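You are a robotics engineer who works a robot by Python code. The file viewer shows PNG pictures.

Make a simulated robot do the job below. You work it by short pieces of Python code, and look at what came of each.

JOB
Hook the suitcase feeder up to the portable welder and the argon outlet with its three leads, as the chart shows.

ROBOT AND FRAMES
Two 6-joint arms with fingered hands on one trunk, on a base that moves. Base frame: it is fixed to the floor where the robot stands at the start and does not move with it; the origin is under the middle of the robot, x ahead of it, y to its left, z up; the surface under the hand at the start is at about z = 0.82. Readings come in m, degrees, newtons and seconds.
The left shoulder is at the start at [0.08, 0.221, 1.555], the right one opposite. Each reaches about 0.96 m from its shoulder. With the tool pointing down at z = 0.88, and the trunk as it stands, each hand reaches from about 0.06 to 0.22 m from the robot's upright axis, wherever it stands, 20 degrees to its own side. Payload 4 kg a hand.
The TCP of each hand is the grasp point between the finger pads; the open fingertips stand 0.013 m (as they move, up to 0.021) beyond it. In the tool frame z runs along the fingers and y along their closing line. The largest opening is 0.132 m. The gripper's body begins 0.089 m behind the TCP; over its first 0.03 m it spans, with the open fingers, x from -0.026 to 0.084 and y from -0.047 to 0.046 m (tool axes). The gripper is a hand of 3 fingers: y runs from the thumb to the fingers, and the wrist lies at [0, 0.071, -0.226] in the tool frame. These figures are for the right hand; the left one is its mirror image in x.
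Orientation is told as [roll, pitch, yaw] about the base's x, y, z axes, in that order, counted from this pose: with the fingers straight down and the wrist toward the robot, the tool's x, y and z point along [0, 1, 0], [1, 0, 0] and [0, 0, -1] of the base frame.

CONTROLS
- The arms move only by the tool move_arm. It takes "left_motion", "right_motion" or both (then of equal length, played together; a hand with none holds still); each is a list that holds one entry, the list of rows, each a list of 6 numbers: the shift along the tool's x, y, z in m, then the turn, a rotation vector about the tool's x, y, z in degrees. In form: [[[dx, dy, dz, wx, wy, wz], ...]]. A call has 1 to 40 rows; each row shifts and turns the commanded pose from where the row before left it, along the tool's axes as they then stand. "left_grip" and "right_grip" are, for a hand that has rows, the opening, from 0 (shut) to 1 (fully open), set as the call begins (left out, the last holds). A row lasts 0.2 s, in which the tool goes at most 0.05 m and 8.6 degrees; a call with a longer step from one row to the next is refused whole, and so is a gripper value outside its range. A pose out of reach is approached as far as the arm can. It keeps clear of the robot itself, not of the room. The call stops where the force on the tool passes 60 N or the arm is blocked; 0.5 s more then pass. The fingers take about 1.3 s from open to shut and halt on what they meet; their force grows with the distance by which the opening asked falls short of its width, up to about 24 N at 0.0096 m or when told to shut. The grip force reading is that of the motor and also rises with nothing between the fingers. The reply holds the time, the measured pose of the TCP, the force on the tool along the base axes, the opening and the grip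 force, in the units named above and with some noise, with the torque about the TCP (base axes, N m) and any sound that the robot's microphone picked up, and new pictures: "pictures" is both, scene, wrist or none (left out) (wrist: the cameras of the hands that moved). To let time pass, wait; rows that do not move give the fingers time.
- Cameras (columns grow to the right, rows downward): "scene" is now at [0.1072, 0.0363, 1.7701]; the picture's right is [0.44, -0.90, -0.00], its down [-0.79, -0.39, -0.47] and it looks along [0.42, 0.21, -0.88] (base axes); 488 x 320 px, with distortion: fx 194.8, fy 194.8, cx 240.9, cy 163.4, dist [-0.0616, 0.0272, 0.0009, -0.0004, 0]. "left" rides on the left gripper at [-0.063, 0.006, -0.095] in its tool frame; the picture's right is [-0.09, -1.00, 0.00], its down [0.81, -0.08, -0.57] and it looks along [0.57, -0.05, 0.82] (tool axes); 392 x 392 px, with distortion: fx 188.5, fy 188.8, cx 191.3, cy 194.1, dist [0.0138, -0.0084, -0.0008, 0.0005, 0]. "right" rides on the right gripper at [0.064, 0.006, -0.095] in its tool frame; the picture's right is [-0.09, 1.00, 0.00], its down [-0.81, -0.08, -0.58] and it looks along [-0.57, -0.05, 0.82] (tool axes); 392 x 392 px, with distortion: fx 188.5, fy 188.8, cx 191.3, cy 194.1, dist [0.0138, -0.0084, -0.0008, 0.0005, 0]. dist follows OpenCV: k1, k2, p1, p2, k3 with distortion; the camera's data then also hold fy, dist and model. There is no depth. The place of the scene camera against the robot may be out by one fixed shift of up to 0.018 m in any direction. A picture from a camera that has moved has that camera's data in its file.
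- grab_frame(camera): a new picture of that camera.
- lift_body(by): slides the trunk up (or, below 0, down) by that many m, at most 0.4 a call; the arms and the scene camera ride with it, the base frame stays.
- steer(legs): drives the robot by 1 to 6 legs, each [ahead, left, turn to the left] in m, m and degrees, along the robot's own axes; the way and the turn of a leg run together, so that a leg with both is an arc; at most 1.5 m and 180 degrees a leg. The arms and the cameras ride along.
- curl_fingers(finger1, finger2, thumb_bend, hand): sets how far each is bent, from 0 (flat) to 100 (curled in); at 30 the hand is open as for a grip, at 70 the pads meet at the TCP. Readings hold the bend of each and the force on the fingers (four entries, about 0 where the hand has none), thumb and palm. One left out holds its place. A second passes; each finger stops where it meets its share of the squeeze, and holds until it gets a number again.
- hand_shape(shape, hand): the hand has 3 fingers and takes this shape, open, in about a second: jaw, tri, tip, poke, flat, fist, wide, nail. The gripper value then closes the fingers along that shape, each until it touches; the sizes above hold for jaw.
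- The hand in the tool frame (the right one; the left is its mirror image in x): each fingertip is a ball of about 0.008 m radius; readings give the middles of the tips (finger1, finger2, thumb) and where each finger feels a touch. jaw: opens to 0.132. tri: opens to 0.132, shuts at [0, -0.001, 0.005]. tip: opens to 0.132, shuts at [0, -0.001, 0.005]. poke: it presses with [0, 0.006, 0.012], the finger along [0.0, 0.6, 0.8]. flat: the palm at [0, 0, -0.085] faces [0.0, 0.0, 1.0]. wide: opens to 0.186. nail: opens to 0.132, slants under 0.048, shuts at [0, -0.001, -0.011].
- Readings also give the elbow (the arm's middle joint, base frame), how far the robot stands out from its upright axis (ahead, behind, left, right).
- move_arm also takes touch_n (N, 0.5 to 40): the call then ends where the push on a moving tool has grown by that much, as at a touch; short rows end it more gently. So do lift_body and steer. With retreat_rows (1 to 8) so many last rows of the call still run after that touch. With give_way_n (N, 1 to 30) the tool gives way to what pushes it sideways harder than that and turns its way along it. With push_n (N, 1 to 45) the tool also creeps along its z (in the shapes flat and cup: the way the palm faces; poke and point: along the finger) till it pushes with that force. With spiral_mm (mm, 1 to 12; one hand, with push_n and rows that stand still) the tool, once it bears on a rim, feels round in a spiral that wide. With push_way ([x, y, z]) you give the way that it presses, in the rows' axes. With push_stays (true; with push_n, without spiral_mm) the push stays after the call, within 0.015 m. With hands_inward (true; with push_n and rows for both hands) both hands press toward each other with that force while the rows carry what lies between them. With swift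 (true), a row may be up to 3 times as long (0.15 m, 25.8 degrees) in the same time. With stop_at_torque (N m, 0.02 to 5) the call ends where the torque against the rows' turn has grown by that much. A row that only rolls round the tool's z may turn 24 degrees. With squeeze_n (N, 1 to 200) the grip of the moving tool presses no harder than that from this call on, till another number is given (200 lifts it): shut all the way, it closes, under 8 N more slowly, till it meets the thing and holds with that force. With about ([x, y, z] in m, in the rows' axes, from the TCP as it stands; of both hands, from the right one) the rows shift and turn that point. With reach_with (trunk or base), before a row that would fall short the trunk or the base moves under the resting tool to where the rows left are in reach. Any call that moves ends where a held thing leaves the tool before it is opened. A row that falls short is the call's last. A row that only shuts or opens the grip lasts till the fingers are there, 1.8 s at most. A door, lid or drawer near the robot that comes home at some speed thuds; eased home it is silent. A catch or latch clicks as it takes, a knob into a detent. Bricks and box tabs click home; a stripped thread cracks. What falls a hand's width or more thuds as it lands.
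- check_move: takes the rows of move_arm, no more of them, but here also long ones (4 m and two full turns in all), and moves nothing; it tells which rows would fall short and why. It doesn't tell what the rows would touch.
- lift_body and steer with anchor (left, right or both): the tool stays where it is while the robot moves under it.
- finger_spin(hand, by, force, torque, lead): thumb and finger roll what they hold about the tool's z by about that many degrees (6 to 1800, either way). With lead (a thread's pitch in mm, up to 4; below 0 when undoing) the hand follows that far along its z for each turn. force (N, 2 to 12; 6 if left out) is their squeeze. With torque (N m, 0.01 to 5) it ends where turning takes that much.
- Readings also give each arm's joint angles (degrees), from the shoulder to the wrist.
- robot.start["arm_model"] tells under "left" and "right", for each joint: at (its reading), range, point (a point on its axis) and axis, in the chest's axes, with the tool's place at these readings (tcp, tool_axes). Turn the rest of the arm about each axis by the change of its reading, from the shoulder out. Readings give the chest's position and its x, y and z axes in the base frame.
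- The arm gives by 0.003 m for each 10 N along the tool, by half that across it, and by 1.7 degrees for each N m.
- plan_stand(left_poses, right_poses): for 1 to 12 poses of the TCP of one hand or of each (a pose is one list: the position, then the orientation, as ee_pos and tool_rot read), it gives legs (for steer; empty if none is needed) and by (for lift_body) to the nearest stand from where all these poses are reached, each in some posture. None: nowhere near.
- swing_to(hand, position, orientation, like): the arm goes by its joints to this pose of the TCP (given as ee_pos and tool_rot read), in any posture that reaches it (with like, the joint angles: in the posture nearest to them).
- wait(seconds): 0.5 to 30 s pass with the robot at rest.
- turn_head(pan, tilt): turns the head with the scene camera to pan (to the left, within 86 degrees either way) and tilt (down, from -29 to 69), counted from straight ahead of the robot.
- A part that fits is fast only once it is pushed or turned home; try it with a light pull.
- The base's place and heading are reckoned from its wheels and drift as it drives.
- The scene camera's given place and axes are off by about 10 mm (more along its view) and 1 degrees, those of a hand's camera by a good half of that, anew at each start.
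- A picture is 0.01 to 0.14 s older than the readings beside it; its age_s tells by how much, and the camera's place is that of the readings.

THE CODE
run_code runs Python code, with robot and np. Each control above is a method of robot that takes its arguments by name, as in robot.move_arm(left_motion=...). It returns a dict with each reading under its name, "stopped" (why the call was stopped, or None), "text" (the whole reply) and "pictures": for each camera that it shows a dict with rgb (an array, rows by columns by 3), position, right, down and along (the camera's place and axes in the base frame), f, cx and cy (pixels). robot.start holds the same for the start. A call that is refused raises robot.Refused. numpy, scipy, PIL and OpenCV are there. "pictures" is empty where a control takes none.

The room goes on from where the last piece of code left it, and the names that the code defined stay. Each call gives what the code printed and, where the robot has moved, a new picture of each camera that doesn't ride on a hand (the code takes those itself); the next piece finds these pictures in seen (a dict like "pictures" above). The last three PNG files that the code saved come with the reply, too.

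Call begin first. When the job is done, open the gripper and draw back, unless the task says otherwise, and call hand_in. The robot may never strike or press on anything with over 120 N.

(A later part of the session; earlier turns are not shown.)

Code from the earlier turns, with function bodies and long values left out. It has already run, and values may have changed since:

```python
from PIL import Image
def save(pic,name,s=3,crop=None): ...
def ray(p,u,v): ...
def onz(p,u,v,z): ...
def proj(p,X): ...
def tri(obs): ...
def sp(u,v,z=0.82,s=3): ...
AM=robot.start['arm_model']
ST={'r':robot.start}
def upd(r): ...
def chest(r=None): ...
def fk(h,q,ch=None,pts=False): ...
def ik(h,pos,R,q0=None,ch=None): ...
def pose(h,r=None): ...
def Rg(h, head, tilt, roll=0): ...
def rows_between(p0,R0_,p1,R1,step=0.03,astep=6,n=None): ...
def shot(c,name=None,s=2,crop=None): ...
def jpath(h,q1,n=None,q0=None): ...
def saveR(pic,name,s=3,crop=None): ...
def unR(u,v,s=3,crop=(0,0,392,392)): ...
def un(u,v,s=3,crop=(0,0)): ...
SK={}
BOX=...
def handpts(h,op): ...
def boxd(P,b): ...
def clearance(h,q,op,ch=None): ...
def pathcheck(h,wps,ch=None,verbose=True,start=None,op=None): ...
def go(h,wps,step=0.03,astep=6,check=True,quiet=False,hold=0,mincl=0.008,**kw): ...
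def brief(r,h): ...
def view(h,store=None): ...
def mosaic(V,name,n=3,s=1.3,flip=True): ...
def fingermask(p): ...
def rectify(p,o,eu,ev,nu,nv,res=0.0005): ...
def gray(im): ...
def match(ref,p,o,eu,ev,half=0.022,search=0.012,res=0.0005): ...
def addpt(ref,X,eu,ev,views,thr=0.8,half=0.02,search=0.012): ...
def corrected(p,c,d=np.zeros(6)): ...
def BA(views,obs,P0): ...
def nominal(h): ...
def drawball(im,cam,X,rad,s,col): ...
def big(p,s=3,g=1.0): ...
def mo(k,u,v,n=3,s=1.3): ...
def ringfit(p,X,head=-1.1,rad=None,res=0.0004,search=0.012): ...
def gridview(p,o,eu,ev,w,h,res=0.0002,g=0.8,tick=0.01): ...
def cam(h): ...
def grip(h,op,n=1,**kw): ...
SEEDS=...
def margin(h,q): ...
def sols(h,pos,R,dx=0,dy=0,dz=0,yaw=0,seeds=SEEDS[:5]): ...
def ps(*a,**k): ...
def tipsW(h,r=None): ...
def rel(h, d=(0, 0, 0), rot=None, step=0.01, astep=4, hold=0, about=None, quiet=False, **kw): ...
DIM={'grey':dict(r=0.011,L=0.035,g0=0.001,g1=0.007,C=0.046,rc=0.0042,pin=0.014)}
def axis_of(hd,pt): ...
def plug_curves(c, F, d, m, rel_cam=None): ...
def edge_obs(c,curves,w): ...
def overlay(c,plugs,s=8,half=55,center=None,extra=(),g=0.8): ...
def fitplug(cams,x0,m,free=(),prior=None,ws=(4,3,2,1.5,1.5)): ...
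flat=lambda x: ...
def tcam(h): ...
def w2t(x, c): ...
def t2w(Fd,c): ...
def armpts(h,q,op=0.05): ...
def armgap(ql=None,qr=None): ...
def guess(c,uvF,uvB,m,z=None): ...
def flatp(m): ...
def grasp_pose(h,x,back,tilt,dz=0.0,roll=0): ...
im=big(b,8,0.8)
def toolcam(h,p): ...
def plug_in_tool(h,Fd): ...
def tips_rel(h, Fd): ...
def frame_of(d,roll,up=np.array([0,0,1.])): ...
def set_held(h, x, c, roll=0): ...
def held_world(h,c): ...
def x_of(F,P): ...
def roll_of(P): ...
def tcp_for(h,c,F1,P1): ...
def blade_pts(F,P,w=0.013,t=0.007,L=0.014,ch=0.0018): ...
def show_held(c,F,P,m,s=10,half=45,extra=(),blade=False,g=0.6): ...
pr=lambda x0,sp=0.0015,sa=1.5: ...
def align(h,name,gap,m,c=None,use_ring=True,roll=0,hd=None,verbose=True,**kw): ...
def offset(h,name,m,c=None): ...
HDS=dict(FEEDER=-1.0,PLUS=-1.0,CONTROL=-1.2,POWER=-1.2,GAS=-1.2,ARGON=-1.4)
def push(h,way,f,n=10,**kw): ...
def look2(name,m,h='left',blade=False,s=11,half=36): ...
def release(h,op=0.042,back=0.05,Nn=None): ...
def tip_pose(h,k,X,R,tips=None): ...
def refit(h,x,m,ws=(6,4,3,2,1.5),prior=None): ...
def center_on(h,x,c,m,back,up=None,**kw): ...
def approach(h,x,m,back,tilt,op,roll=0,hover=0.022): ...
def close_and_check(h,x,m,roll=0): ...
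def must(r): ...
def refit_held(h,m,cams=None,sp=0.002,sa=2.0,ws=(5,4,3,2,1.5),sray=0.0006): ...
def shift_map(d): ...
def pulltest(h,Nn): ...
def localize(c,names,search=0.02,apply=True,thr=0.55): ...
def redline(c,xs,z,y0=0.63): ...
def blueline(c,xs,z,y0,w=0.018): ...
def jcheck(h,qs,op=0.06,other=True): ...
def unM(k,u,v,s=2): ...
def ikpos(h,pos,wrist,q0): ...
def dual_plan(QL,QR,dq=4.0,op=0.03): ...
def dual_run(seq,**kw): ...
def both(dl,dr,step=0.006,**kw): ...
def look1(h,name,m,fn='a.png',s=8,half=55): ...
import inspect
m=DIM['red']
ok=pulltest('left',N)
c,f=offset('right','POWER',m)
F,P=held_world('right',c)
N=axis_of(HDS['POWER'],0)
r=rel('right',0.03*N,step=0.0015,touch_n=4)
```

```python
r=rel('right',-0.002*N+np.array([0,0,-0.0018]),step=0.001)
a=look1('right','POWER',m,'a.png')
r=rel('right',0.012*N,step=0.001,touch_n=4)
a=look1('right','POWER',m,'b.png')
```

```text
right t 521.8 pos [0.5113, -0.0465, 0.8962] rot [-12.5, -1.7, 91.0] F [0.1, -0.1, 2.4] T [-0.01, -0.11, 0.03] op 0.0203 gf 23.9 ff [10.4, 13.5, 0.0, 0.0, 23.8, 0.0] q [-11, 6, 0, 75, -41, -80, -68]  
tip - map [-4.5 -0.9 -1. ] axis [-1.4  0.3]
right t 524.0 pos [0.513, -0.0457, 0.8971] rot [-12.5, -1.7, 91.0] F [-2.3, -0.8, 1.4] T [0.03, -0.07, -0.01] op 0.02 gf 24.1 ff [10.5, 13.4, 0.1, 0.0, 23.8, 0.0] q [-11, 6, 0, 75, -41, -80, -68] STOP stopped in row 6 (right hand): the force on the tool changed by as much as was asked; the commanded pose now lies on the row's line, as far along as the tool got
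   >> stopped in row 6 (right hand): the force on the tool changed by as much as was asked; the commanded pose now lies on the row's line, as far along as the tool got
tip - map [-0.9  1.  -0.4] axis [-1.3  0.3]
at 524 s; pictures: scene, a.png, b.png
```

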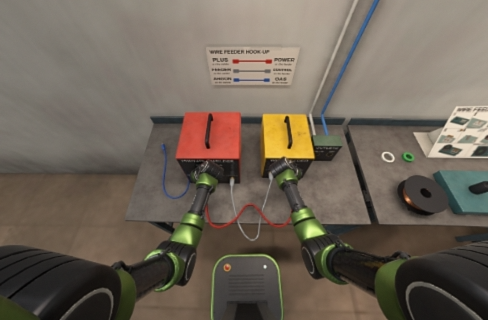

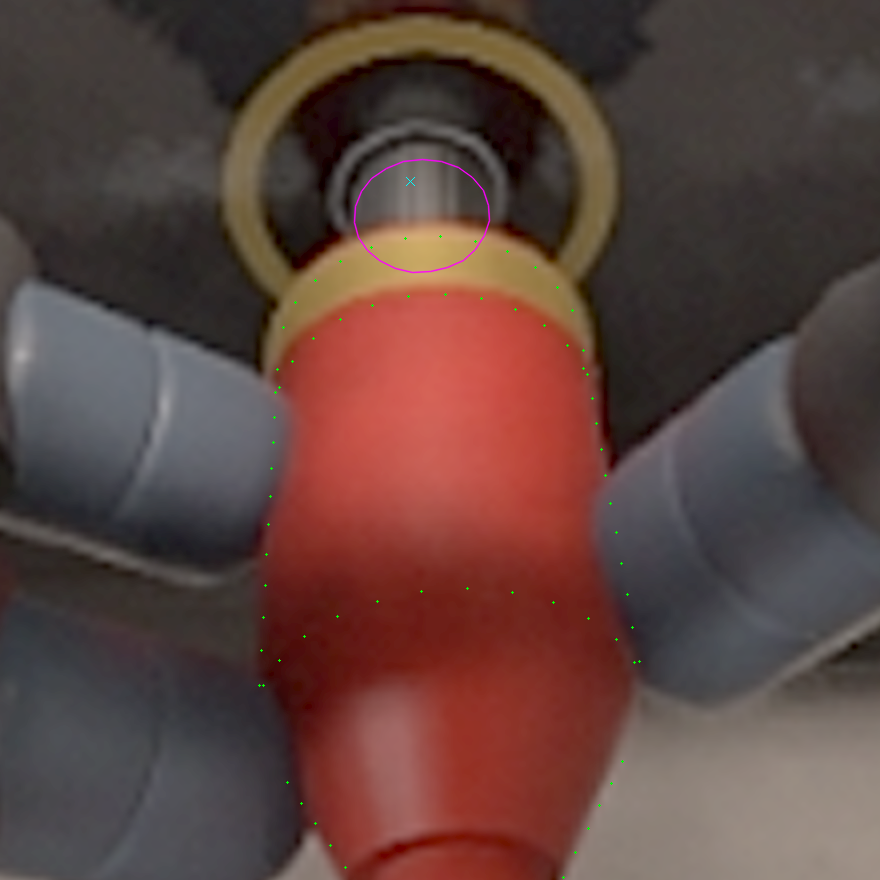

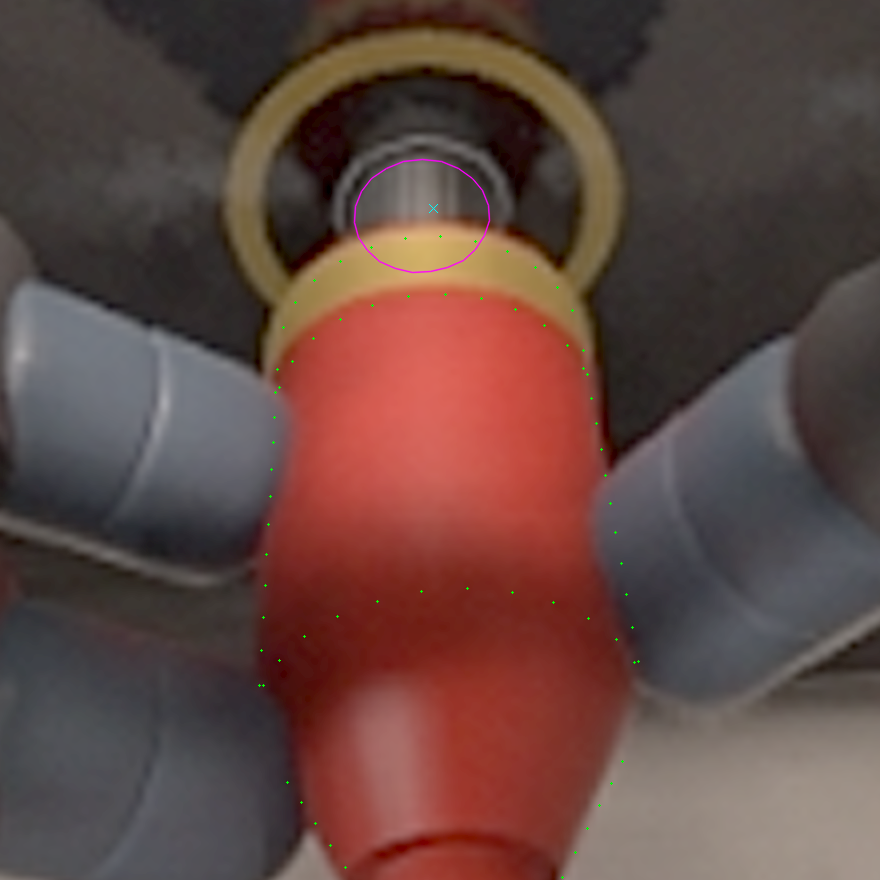

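```python
r=rel('right',np.array([0,0,0.001]),step=0.001)
r=push('right',N,18,15,give_way_n=2)
a=look1('right','POWER',m,'a.png')
saveR(a,'r.png',2)
```

```text
right t 525.0 pos [0.5129, -0.0457, 0.8972] rot [-12.5, -1.7, 91.0] F [-1.8, 0.1, 1.8] T [-0.01, -0.1, 0.01] op 0.02 gf 23.6 ff [10.8, 13.2, 0.0, 0.0, 23.6, 0.0] q [-11, 6, 0, 75, -41, -80, -68]  
right t 528.2 pos [0.5246, -0.0476, 0.9008] rot [-11.2, -1.4, 91.1] F [-16.9, 0.7, -0.1] T [-0.01, 0.06, 0.03] op 0.0201 gf 23.5 ff [15.6, 11.1, 0.0, 0.0, 25.0, 0.1] q [-11, 9, 0, 72, -40, -80, -69]  
moved [11.7 -1.9  3.6]
tip - map [9.7 1.  1.1] axis [-1.2 -1. ]
at 529 s; pictures: scene, a.png, r.png
```

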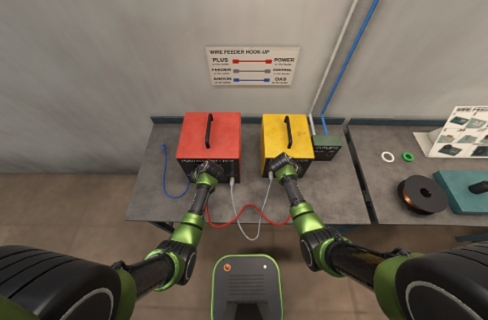

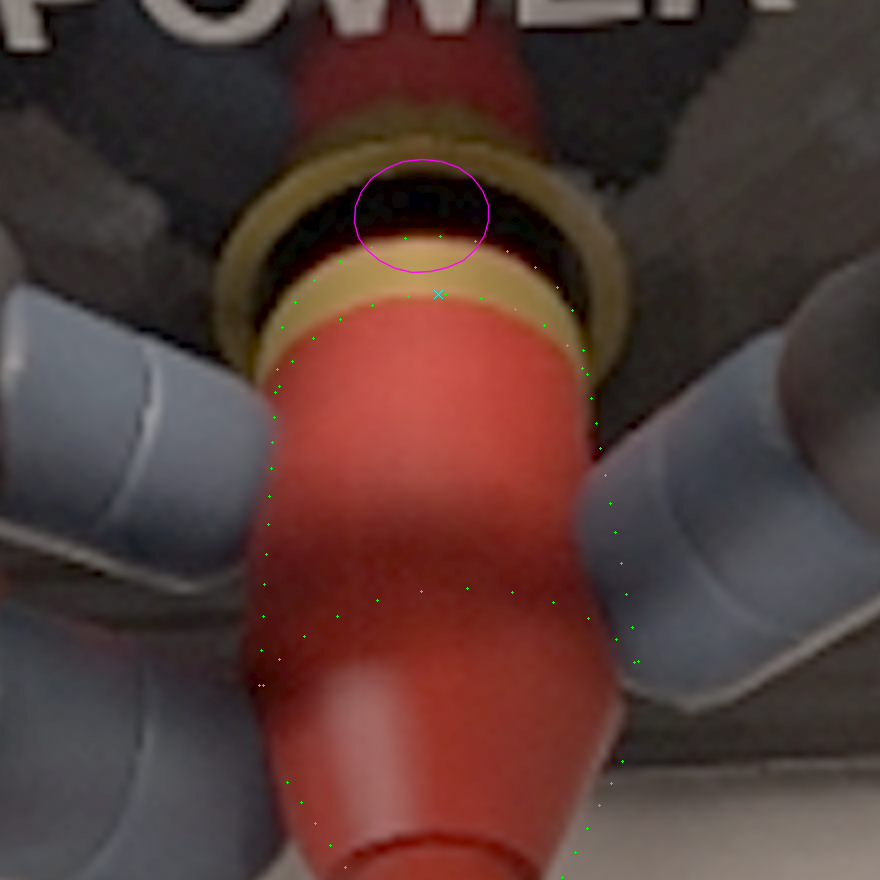

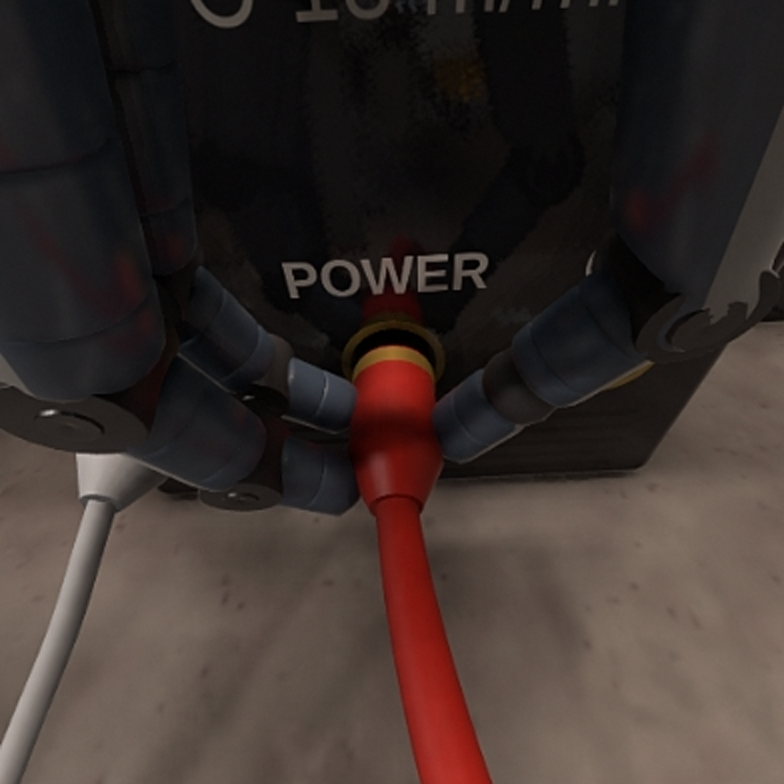

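```python
r=push('right',N,22,12,give_way_n=2)
a=look1('right','POWER',m,'a.png')
```

```text
right t 531.3 pos [0.53, -0.0486, 0.9012] rot [-10.8, -1.4, 91.2] F [-22.2, 0.1, 1.9] T [0.02, 0.08, 0.08] op 0.0205 gf 24.2 ff [16.6, 11.5, 0.0, 0.0, 25.2, 0.0] q [-10, 10, 0, 70, -40, -80, -70]  
   >> heard: snap
moved [ 5.4 -1.1  0.4]
tip - map [15.3  0.7  0.6] axis [-1.1 -1.3]
at 532 s; pictures: scene, a.png
```

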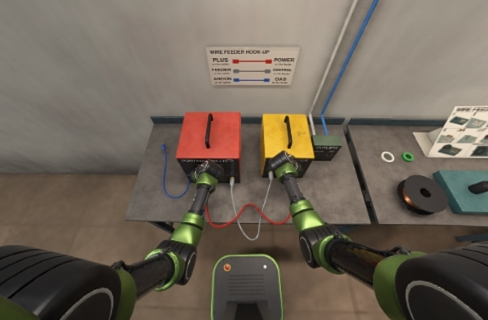

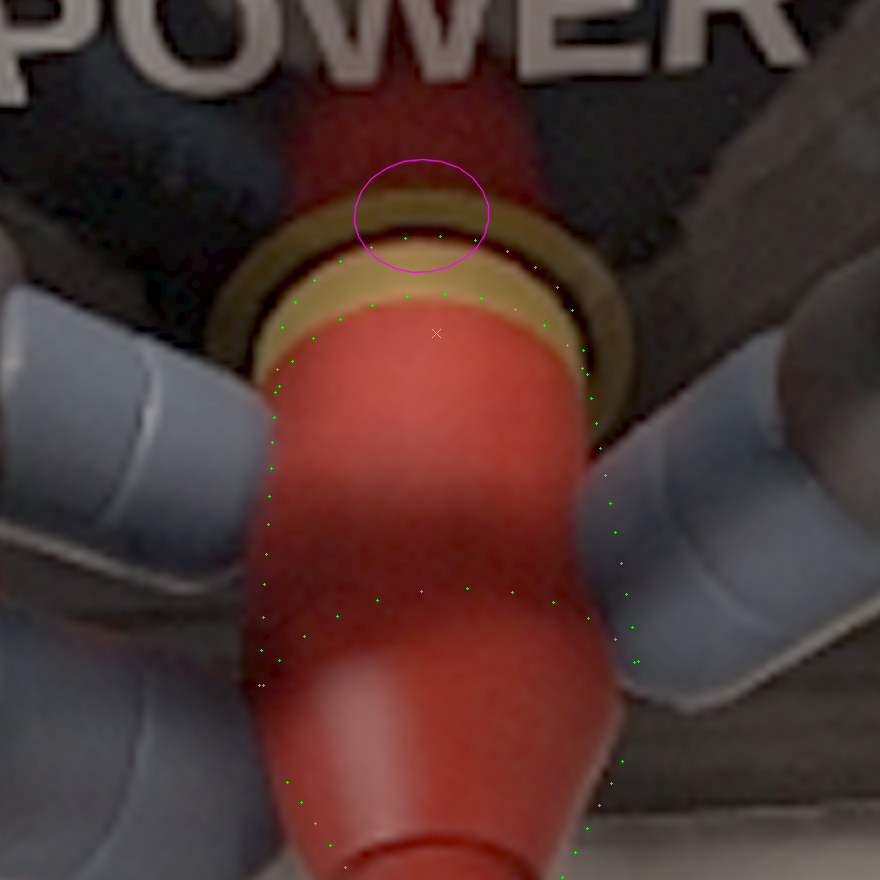

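```python
ok=pulltest('right',N);print(ok)
if ok:
    r=release('right',0.034,0.06,Nn=N)
    r=release('left',0.036,0.06,Nn=axis_of(HDS['PLUS'],0))
    saveR(cam('right'),'r.png',2);saveR(cam('left'),'l.png',2)
```

```text
right t 533.6 pos [0.5292, -0.0466, 0.9035] rot [-12.1, -1.4, 91.1] F [6.2, -2.5, -5.7] T [-0.02, 0.04, -0.01] op 0.0202 gf 23.9 ff [10.9, 9.3, 0.0, 0.0, 22.7, 0.1] q [-11, 8, 0, 73, -41, -80, -69]  
moved [-0.8  2.   2.3]
pull: moved -0.8 mm, force 6.3
right t 534.9 pos [0.5297, -0.0466, 0.9033] rot [-11.7, -1.6, 91.2] F [-2.2, -0.7, -1.6] T [-0.02, 0.02, 0.02] op 0.0202 gf 23.9 ff [13.3, 10.2, 0.1, 0.0, 22.8, 0.1] q [-11, 9, 0, 72, -40, -80, -69]  
moved [ 0.5  0.  -0.2]
True
right t 539.5 pos [0.5058, -0.0474, 0.9637] rot [-11.9, -1.5, 91.1] F [-0.9, -0.4, -0.1] T [-0.01, 0.02, 0.03] op 0.0348 gf 0.1 ff [0.0, 0.1, 0.1, 0.0, 0.0, 0.0] q [-11, 3, 0, 89, -40, -89, -76]  
left t 544.1 pos [0.4837, 0.3606, 0.9587] rot [13.0, -1.6, -93.7] F [-0.3, 0.0, -0.1] T [0.01, 0.04, 0.0] op 0.0369 gf 0.0 ff [0.0, 0.0, 0.0, 0.0, 0.1, 0.0] q [-12, -1, 0, 93, -40, -87, -76]
at 545 s; pictures: scene, r.png, l.png
```

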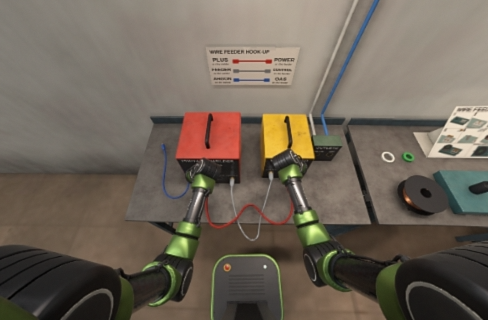

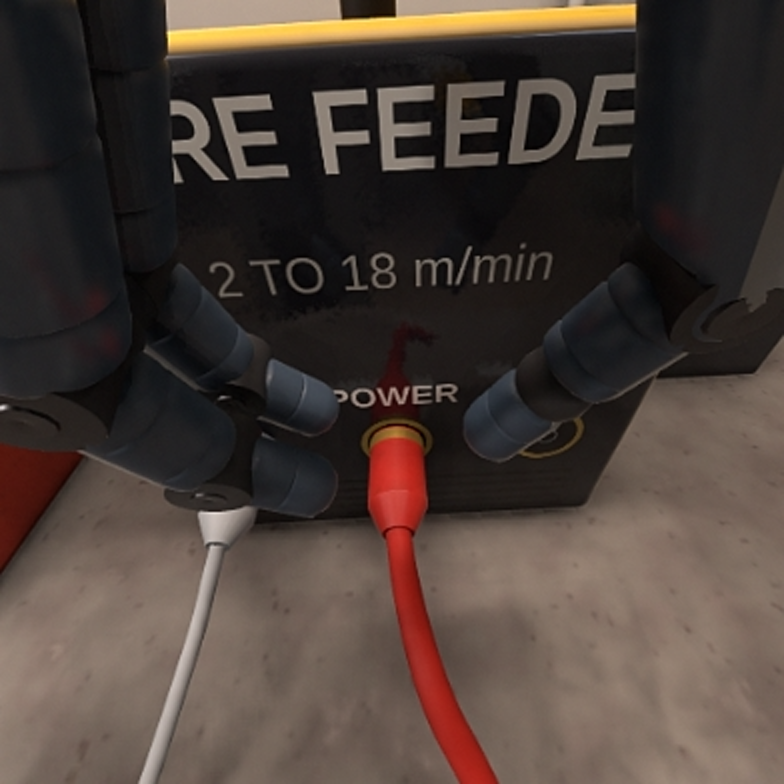

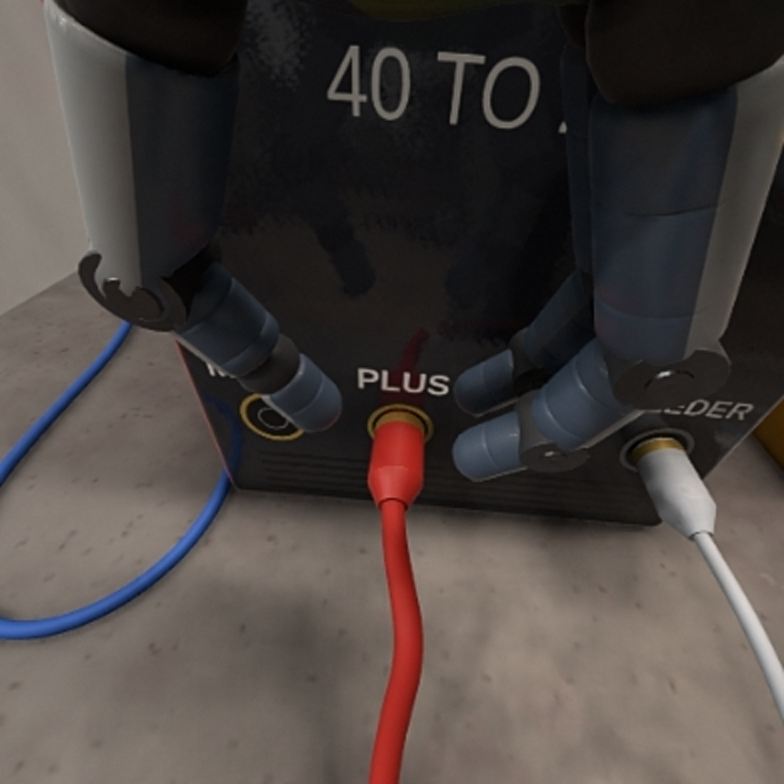

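```python
r=both(np.array([-0.03,0,0.04]),np.array([-0.04,0,0.04]))
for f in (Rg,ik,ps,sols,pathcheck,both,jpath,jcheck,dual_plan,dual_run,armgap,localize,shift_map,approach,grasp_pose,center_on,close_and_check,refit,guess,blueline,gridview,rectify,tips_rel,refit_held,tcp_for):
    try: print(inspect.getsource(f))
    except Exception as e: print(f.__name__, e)
print(BOX);print(DIM);print(SK);print(HDS)
```

```text
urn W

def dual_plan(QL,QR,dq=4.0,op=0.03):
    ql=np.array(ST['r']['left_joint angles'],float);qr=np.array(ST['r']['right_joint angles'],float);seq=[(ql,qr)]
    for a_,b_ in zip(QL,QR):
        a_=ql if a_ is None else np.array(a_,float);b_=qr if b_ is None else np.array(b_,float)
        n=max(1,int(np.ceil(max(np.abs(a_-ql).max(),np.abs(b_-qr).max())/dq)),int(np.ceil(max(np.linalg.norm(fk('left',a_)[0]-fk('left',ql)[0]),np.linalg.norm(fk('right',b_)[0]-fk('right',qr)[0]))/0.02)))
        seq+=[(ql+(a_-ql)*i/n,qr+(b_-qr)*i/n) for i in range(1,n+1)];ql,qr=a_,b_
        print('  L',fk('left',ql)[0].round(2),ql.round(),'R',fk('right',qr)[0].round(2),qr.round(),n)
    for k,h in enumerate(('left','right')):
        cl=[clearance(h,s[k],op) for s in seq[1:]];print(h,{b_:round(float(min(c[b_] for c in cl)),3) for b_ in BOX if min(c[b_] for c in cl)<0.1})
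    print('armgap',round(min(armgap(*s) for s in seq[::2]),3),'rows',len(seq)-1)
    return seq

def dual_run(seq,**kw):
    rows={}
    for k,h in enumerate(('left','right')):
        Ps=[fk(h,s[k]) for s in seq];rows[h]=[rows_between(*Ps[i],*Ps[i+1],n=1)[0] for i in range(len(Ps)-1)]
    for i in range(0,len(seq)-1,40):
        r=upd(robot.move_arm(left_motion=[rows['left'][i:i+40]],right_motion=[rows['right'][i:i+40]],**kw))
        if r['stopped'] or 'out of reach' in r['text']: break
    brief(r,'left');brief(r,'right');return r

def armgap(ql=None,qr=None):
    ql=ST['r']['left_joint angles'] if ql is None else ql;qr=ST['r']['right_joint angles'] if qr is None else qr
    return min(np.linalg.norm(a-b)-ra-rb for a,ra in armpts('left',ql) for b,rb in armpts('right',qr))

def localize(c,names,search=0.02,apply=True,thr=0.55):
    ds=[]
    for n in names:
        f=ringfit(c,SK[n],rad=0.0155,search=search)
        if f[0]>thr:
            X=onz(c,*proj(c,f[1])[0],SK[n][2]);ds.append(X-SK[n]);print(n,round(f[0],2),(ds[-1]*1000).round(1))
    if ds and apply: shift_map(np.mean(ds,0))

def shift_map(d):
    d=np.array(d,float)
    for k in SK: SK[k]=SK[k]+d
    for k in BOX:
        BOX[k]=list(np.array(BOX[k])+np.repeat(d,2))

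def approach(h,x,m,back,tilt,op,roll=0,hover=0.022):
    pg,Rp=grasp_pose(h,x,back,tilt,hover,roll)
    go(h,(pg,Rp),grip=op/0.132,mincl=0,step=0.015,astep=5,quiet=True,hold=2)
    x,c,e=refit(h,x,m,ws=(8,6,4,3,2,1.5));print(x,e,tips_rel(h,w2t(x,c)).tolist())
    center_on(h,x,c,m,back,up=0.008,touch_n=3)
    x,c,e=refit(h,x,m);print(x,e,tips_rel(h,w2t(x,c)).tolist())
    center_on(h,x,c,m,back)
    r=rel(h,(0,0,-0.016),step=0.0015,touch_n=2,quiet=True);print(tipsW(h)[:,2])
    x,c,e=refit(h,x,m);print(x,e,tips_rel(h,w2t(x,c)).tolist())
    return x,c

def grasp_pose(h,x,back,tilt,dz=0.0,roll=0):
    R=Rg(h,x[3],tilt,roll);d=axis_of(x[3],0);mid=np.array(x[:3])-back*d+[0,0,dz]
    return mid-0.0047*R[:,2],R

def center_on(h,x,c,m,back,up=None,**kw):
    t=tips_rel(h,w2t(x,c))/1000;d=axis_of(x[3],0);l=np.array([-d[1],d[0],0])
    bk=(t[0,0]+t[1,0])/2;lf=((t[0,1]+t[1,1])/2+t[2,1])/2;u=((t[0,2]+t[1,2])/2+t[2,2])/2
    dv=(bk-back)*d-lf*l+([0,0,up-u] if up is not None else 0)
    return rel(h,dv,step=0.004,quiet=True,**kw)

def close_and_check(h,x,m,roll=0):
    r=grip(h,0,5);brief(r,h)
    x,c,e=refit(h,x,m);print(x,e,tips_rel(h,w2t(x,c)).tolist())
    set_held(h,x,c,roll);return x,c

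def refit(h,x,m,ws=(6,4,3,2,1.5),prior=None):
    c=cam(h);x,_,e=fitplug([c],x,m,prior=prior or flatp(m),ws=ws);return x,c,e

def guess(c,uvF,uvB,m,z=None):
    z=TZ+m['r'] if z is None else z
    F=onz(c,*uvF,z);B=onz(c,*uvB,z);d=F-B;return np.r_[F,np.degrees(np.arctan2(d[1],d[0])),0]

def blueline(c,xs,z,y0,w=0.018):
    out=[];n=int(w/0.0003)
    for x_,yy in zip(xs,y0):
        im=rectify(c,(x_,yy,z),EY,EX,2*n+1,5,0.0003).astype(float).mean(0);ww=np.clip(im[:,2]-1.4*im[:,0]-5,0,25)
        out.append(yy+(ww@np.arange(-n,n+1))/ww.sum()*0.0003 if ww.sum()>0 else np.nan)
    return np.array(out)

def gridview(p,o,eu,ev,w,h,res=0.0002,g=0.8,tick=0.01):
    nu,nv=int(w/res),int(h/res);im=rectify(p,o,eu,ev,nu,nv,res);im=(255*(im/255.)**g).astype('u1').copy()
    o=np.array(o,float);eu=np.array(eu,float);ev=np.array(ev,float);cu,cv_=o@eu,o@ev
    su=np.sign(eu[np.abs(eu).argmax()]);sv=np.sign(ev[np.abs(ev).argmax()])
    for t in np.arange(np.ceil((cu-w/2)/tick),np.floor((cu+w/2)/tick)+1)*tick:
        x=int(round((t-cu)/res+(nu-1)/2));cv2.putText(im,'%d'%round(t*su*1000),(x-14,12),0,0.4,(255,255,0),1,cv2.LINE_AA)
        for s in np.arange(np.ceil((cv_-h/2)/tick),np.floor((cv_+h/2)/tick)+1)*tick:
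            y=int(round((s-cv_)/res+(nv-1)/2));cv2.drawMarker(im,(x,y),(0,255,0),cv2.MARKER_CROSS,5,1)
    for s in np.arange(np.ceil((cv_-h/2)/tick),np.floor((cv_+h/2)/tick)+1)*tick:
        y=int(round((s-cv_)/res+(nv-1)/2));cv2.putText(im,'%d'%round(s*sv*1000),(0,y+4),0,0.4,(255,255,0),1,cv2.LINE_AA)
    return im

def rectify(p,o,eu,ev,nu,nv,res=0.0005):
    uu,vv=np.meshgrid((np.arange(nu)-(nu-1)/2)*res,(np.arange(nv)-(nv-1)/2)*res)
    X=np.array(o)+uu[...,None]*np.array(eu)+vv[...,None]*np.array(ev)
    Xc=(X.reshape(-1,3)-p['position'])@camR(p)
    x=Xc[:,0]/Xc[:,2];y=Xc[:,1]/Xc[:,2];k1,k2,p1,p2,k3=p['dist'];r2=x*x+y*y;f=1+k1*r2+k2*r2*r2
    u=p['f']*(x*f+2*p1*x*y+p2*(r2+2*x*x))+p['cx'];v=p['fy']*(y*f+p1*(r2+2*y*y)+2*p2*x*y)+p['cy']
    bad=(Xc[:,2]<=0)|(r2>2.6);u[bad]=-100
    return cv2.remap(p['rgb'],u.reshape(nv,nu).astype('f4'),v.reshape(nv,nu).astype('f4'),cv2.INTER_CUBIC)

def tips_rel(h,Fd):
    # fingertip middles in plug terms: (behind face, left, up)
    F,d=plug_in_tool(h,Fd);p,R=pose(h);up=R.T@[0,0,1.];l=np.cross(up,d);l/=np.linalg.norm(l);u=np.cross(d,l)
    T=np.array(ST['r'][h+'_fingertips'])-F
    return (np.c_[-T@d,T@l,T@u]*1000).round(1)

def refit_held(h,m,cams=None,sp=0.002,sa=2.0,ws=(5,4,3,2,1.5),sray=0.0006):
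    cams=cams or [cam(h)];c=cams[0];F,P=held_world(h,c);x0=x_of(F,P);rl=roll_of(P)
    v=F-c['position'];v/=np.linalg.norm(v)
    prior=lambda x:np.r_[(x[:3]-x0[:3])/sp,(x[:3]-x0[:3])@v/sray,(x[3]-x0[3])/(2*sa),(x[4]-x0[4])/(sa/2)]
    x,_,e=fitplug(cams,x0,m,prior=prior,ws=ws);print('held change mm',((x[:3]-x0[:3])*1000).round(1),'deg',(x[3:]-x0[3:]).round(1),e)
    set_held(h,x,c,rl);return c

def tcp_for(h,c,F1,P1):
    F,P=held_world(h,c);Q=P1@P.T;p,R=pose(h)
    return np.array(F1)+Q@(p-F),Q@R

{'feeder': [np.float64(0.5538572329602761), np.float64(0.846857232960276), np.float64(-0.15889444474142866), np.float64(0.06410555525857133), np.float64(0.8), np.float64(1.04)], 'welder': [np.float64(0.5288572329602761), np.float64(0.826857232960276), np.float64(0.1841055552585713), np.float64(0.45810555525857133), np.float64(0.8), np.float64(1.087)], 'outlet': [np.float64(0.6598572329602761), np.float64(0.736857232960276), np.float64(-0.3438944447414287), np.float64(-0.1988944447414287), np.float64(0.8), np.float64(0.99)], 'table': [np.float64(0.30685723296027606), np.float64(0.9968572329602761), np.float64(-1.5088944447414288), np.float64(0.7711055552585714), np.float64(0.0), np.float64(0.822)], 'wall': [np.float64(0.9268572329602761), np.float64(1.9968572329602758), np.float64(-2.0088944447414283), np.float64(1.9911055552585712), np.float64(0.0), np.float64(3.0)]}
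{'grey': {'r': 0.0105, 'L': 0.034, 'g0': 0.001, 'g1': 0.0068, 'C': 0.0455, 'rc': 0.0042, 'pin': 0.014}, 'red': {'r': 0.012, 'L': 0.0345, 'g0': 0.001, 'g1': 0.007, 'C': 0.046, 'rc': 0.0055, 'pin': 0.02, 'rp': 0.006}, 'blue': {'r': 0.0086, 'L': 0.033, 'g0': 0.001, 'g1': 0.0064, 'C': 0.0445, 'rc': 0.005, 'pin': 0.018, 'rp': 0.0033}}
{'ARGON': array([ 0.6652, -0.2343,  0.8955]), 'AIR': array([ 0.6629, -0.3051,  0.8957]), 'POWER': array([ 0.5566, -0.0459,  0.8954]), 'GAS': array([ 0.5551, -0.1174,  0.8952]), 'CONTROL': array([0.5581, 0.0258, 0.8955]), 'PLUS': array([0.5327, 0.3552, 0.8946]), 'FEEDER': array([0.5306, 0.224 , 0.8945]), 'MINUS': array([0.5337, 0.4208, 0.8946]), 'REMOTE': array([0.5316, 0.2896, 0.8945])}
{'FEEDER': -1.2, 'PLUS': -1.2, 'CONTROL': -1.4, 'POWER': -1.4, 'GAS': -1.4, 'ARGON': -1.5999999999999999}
at 548 s; pictures: scene
```

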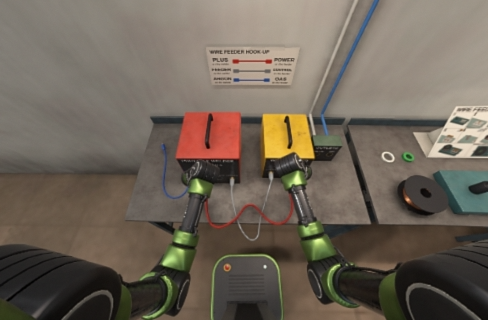

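```python
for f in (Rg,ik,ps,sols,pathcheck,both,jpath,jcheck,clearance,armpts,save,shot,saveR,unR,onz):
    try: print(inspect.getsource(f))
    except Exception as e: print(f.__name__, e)
s=cam('scene')
from PIL import Image
im=Image.fromarray(s['rgb']).crop((110,90,380,260)).resize((1350,850),Image.LANCZOS);im.save('s.png')
print({k:v for k,v in ST['r'].items() if 'base' in k or 'chest' in k or 'stand' in k or 'trunk' in k})
```

```text
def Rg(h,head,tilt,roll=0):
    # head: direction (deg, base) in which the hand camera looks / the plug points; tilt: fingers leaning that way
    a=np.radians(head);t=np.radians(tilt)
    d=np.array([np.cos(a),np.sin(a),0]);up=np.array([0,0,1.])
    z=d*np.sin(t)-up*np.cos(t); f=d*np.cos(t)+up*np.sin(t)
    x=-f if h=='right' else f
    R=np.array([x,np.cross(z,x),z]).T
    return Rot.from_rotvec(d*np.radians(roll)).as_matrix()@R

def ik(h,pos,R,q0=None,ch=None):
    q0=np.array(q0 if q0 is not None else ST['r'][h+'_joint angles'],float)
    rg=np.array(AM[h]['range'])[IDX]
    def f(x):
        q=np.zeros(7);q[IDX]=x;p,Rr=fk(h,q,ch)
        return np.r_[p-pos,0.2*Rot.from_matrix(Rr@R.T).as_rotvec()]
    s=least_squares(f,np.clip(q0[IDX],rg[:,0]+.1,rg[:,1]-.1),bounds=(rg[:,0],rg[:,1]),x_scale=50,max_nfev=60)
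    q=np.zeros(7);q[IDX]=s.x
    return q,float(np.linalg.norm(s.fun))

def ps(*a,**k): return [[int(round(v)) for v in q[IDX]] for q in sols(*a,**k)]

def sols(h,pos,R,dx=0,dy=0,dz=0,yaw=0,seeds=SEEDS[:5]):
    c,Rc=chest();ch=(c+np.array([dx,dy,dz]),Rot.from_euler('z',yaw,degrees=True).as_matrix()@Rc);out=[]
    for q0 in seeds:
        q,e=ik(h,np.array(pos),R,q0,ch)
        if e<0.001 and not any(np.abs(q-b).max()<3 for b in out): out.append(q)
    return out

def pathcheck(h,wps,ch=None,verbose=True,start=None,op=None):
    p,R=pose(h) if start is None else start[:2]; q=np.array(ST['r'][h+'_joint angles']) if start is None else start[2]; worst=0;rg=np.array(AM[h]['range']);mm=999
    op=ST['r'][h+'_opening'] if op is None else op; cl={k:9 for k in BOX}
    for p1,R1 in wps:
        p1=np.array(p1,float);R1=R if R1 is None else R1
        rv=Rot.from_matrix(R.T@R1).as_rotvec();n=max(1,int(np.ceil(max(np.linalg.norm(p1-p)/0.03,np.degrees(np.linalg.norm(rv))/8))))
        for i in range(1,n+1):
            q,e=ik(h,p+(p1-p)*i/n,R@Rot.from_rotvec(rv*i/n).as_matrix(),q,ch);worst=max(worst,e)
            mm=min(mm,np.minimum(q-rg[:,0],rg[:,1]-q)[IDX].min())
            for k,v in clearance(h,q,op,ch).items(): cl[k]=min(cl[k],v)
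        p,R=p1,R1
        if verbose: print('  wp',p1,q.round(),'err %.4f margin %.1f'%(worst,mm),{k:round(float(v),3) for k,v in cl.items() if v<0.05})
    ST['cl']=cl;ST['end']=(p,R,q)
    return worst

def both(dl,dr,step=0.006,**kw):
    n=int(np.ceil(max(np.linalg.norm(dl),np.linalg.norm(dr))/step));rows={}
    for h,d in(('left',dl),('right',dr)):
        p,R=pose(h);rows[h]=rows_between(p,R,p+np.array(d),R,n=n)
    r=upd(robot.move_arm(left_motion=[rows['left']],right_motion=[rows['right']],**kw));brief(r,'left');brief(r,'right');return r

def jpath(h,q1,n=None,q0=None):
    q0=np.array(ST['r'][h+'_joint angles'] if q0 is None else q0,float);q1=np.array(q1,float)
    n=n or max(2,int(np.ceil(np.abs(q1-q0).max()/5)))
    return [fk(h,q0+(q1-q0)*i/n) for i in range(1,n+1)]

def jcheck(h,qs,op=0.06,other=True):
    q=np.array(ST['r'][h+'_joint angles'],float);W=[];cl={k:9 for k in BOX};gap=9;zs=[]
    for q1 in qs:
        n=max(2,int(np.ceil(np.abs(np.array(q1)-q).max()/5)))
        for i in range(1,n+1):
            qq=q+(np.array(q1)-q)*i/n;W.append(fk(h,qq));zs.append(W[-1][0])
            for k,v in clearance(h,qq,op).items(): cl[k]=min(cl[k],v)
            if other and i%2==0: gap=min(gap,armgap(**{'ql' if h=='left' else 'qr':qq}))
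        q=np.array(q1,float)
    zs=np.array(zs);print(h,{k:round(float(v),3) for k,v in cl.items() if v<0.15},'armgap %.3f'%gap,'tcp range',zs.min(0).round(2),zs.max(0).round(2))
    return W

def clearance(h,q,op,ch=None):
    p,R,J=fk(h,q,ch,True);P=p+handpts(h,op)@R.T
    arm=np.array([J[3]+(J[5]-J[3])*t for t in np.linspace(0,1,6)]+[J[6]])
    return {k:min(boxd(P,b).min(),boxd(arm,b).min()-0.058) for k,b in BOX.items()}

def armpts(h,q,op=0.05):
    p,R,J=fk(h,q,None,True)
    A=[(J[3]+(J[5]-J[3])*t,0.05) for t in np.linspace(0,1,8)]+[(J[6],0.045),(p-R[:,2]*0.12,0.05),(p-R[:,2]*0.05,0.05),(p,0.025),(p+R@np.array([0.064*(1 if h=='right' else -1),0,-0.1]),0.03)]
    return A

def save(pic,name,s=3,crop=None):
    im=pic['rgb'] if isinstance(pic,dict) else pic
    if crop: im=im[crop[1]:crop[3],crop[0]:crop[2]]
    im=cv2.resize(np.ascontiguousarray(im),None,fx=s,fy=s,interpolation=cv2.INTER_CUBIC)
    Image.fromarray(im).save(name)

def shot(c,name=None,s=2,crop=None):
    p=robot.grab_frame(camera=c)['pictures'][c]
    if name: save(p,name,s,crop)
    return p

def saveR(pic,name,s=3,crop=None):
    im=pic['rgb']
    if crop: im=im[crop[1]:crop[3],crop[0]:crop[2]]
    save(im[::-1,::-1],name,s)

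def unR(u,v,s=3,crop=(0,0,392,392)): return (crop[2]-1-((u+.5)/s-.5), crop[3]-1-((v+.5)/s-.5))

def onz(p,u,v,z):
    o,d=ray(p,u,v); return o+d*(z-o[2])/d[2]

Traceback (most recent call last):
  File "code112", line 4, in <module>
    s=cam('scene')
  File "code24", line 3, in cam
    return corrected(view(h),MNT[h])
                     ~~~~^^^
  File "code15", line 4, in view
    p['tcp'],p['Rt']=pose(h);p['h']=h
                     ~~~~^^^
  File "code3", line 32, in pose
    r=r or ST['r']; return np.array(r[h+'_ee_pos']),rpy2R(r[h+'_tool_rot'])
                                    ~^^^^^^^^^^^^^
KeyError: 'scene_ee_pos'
at 548 s; pictures: scene
```

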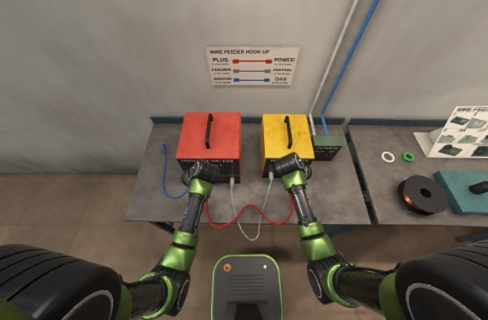

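```python
s=shot('scene','s.png',5,(110,90,380,260))
print({k:v for k,v in ST['r'].items() if k not in('text','pictures')})
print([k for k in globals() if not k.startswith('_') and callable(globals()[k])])
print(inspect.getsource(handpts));print(AM['left']['range'])
```

```text
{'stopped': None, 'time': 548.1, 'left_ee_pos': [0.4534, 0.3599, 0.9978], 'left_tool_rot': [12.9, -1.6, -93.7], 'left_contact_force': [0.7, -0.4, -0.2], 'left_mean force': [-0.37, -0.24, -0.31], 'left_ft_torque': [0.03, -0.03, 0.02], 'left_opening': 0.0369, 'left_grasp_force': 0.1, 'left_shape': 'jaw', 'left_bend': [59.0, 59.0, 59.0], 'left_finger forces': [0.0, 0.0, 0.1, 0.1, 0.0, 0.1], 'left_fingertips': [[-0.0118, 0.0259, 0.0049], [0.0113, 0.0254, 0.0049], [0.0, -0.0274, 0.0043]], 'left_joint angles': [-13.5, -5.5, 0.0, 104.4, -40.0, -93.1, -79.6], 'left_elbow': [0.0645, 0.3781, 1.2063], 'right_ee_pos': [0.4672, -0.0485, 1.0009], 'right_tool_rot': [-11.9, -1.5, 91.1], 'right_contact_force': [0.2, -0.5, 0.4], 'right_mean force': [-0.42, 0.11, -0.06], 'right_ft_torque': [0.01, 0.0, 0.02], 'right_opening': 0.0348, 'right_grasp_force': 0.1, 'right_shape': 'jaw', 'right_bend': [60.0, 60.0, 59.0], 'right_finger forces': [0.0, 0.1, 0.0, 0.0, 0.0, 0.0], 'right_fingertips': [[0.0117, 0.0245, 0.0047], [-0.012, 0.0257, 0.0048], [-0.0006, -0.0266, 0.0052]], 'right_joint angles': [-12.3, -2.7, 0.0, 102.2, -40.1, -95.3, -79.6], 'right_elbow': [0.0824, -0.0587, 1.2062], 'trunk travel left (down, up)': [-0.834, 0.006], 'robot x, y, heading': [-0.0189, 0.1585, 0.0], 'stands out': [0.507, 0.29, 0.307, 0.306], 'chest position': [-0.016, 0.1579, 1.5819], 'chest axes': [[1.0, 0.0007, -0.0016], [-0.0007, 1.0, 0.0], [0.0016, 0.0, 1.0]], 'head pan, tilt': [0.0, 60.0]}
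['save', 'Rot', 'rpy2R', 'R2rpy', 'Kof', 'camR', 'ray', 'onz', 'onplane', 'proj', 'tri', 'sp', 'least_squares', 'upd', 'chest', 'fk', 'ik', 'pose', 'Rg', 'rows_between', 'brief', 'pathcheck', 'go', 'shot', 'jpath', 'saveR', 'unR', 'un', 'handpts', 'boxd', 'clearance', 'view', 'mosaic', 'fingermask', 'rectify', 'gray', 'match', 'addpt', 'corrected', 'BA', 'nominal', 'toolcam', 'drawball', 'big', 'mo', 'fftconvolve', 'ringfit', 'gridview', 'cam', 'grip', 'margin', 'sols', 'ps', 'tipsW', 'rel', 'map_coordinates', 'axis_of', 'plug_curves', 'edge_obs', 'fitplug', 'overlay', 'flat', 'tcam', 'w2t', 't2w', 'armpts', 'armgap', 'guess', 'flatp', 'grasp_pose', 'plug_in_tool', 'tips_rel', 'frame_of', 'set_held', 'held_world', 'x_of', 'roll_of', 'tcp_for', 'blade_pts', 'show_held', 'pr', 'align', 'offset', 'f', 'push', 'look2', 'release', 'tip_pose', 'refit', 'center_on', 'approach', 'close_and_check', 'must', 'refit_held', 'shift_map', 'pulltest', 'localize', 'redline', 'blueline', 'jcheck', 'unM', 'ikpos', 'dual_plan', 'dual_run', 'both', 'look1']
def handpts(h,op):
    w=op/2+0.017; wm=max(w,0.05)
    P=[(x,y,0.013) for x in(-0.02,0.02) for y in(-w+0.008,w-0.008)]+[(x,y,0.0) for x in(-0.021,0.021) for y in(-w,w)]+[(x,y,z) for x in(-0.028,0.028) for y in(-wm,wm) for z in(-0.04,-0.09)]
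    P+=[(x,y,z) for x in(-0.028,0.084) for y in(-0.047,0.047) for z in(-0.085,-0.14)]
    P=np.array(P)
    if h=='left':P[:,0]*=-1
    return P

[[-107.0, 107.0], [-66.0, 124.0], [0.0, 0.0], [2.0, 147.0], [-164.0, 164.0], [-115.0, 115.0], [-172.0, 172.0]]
at 548 s; pictures: s.png
```

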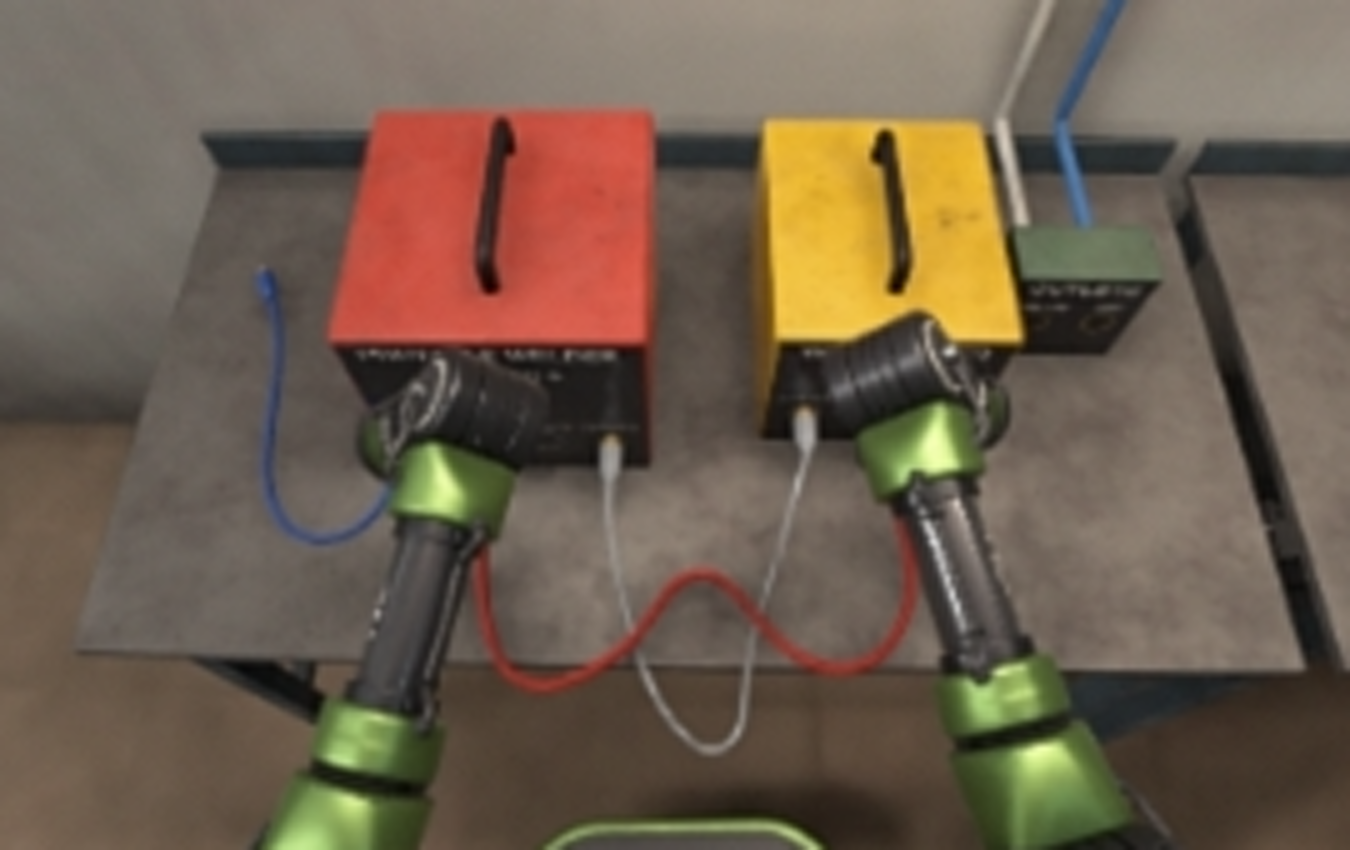

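```python
qp=np.array([70,-5,0,112,-44,-89,-70.])
p,R,J=fk('right',qp,None,True);print(p,R[:,2],np.array(J).round(3))
W=jcheck('right',[qp])
c0,Rc=chest()
for dx,dy,dz in((0,0.24,0),(0.15,0.24,0),(0.15,0.24,-0.12)):
    ch=(c0+[dx,dy,dz],Rc);print(dx,dy,dz,{k:round(float(v),3) for k,v in clearance('right',qp,0.04,ch).items()})
for dx,dy,dz in((0.15,0.24,-0.12),(0.12,0.24,-0.15),(0.15,0.28,-0.12),(0.10,0.28,-0.18),(0.12,0.28,-0.15)):
    print(dx,dy,dz,[ps('left',(0.78,0.66,z),Rg('left',18,t),dx,dy,dz) for z,t in((0.835,4),(0.87,4),(0.95,10),(1.05,25))])
```

```text
[ 0.1266 -0.5073  1.0725] [ 0.0855 -0.5074 -0.8575] [[ 0.059 -0.064  1.686]
 [ 0.059 -0.064  1.582]
 [ 0.056 -0.054  1.47 ]
 [ 0.062 -0.068  1.205]
 [ 0.101 -0.177  1.201]
 [ 0.178 -0.386  1.269]
 [ 0.137 -0.418  1.221]]
right {'feeder': 0.059} armgap 0.246 tcp range [ 0.13 -0.51  1.01] [ 0.47 -0.08  1.07]
0 0.24 0 {'feeder': 0.382, 'welder': 0.408, 'outlet': 0.5, 'table': 0.276, 'wall': 0.691}
0.15 0.24 0 {'feeder': 0.246, 'welder': 0.273, 'outlet': 0.354, 'table': 0.23, 'wall': 0.541}
0.15 0.24 -0.12 {'feeder': 0.193, 'welder': 0.246, 'outlet': 0.314, 'table': 0.11, 'wall': 0.541}
0.15 0.24 -0.12 [[[-3, 38, 37, -38, -88, -61], [-3, 38, 37, 142, 88, 119]], [[-3, 34, 48, -38, -95, -67], [-3, 34, 48, 142, 95, 113]], [[-4, 29, 71, -42, -104, -73], [-4, 29, 71, 138, 104, 107]], [[-6, 23, 94, -49, -107, -76], [-6, 23, 94, 131, 107, 104]]]
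0.12 0.24 -0.15 [[[-3, 45, 29, -38, -87, -61], [-3, 45, 29, 142, 87, 119]], [[-3, 41, 43, -38, -95, -67], [-3, 41, 43, 142, 95, 113]], [[-4, 34, 66, -42, -105, -74], [-4, 34, 66, 138, 105, 106]], [[-6, 29, 89, -49, -108, -77], [-6, 29, 89, 131, 108, 103]]]
0.15 0.28 -0.12 [[[-7, 39, 34, -37, -90, -58], [-7, 39, 34, 143, 90, 122]], [[-7, 35, 47, -38, -97, -63], [-7, 35, 47, 142, 97, 117]], [[-8, 29, 70, -41, -106, -70], [-8, 29, 70, 139, 106, 110]], [[-11, 24, 92, -50, -109, -73], [-11, 24, 92, 130, 109, 107]]]
0.1 0.28 -0.18 [[[-6, 51, 22, -37, -89, -58], [-6, 51, 22, 143, 89, 122]], [[-6, 46, 38, -38, -98, -65], [-6, 46, 38, 142, 98, 115]], [[-7, 39, 63, -42, -108, -73], [-7, 40, 63, 138, 108, 107]], [[-10, 35, 85, -50, -111, -76], [-10, 35, 85, 130, 111, 104]]]
0.12 0.28 -0.15 [[[-7, 46, 25, -37, -88, -57], [-7, 47, 25, 143, 88, 123]], [[-7, 42, 41, -38, -97, -64], [-7, 42, 41, 142, 97, 116]], [[-8, 35, 65, -42, -107, -71], [-8, 35, 65, 138, 107, 109]], [[-10, 30, 88, -50, -110, -74], [-10, 30, 88, 130, 110, 106]]]
at 548 s; pictures: none, as the robot has not moved
```

```python
def Rdn(h,head,t=13): return Rg(h,head+180,-(90-t))
b0=np.array(ST['r']['robot x, y, heading'][:2])
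for base in((-0.10,0.40),(-0.15,0.50),(-0.15,0.40)):
    dx,dy=np.array(base)-b0
    print('base',base)
    for P in((0.45,0.58),):
        for z in(1.65,1.78):
            print('  L',z,[(t,ps('left',(*P,z),Rg('left',0,t),dx,dy,0)) for t in(60,80,100)])
        for z in(0.95,1.08):
            for hd in(20,50,80):
                print('  R',z,hd,ps('right',(*P,z),Rdn('right',hd),dx,dy,0,seeds=SEEDS))
```

```text
base (-0.1, 0.4)
  L 1.65 [(60, []), (80, [[-24, 45, 144, -66, -102, -105], [-24, 45, 144, 114, 102, 75]]), (100, [])]
  L 1.78 [(60, []), (80, [[-24, 70, 132, -69, -107, -117], [-24, 70, 132, 112, 107, 63]]), (100, [[-24, 56, 140, -63, -90, -98], [-24, 56, 140, 117, 90, 82]])]
  R 0.95 20 [[-42, 15, 40, 142, -30, -51], [-42, 15, 40, -38, 30, 130]]
  R 0.95 50 [[-26, 31, 12, 102, -65, -39], [-26, 31, 12, -78, 65, 141]]
  R 0.95 80 []
  R 1.08 20 [[-42, 2, 81, 79, -19, 16], [-42, 2, 81, -101, 19, -163]]
  R 1.08 50 [[-26, 9, 73, 83, -64, 4]]
  R 1.08 80 [[-19, 30, 41, 77, -98, -12]]
base (-0.15, 0.5)
  L 1.65 [(60, [[-33, 59, 119, -76, -112, -109], [-33, 59, 119, 104, 112, 71]]), (80, [[-35, 47, 128, -75, -96, -92], [-35, 47, 128, 105, 96, 88]]), (100, [[-35, 34, 131, -78, -79, -68], [-35, 34, 131, 102, 79, 112]])]
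  L 1.78 [(60, [[-33, 79, 105, -79, -113, -115]]), (80, [[-35, 68, 118, -76, -99, -102], [-35, 68, 118, 104, 99, 78]]), (100, [[-35, 55, 125, -75, -82, -84], [-35, 55, 125, 105, 82, 96]])]
  R 0.95 20 [[-25, 11, 45, 118, -40, -33], [-25, 11, 45, -62, 40, 147]]
  R 0.95 50 []
  R 0.95 80 []
  R 1.08 20 [[-25, 0, 83, 82, -35, 11], [-25, 0, 83, -98, 35, -169]]
  R 1.08 50 [[-11, 11, 69, 82, -78, 1]]
  R 1.08 80 [[-8, 40, 23, 70, -106, -23], [-8, 50, 2, -112, 102, 146]]
base (-0.15, 0.4)
  L 1.65 [(60, [[-19, 58, 127, -65, -115, -116], [-19, 58, 127, 115, 115, 64]]), (80, [[-20, 45, 137, -61, -99, -98], [-20, 45, 137, 119, 99, 82]]), (100, [[-20, 31, 140, -62, -78, -75], [-20, 31, 140, 118, 78, 105]])]
  L 1.78 [(60, []), (80, [[-20, 68, 125, -63, -104, -108], [-20, 68, 125, 117, 104, 72]]), (100, [[-20, 55, 133, -60, -86, -90], [-20, 55, 133, 120, 86, 90]])]
  R 0.95 20 [[-38, 31, 12, 145, -42, -58], [-38, 31, 12, -35, 42, 122]]
  R 0.95 50 []
  R 0.95 80 []
  R 1.08 20 [[-38, 9, 73, 84, -23, 11], [-38, 9, 73, -96, 23, -169]]
  R 1.08 50 [[-23, 17, 62, 84, -66, 1]]
  R 1.08 80 []
at 548 s; pictures: none, as the robot has not moved
```

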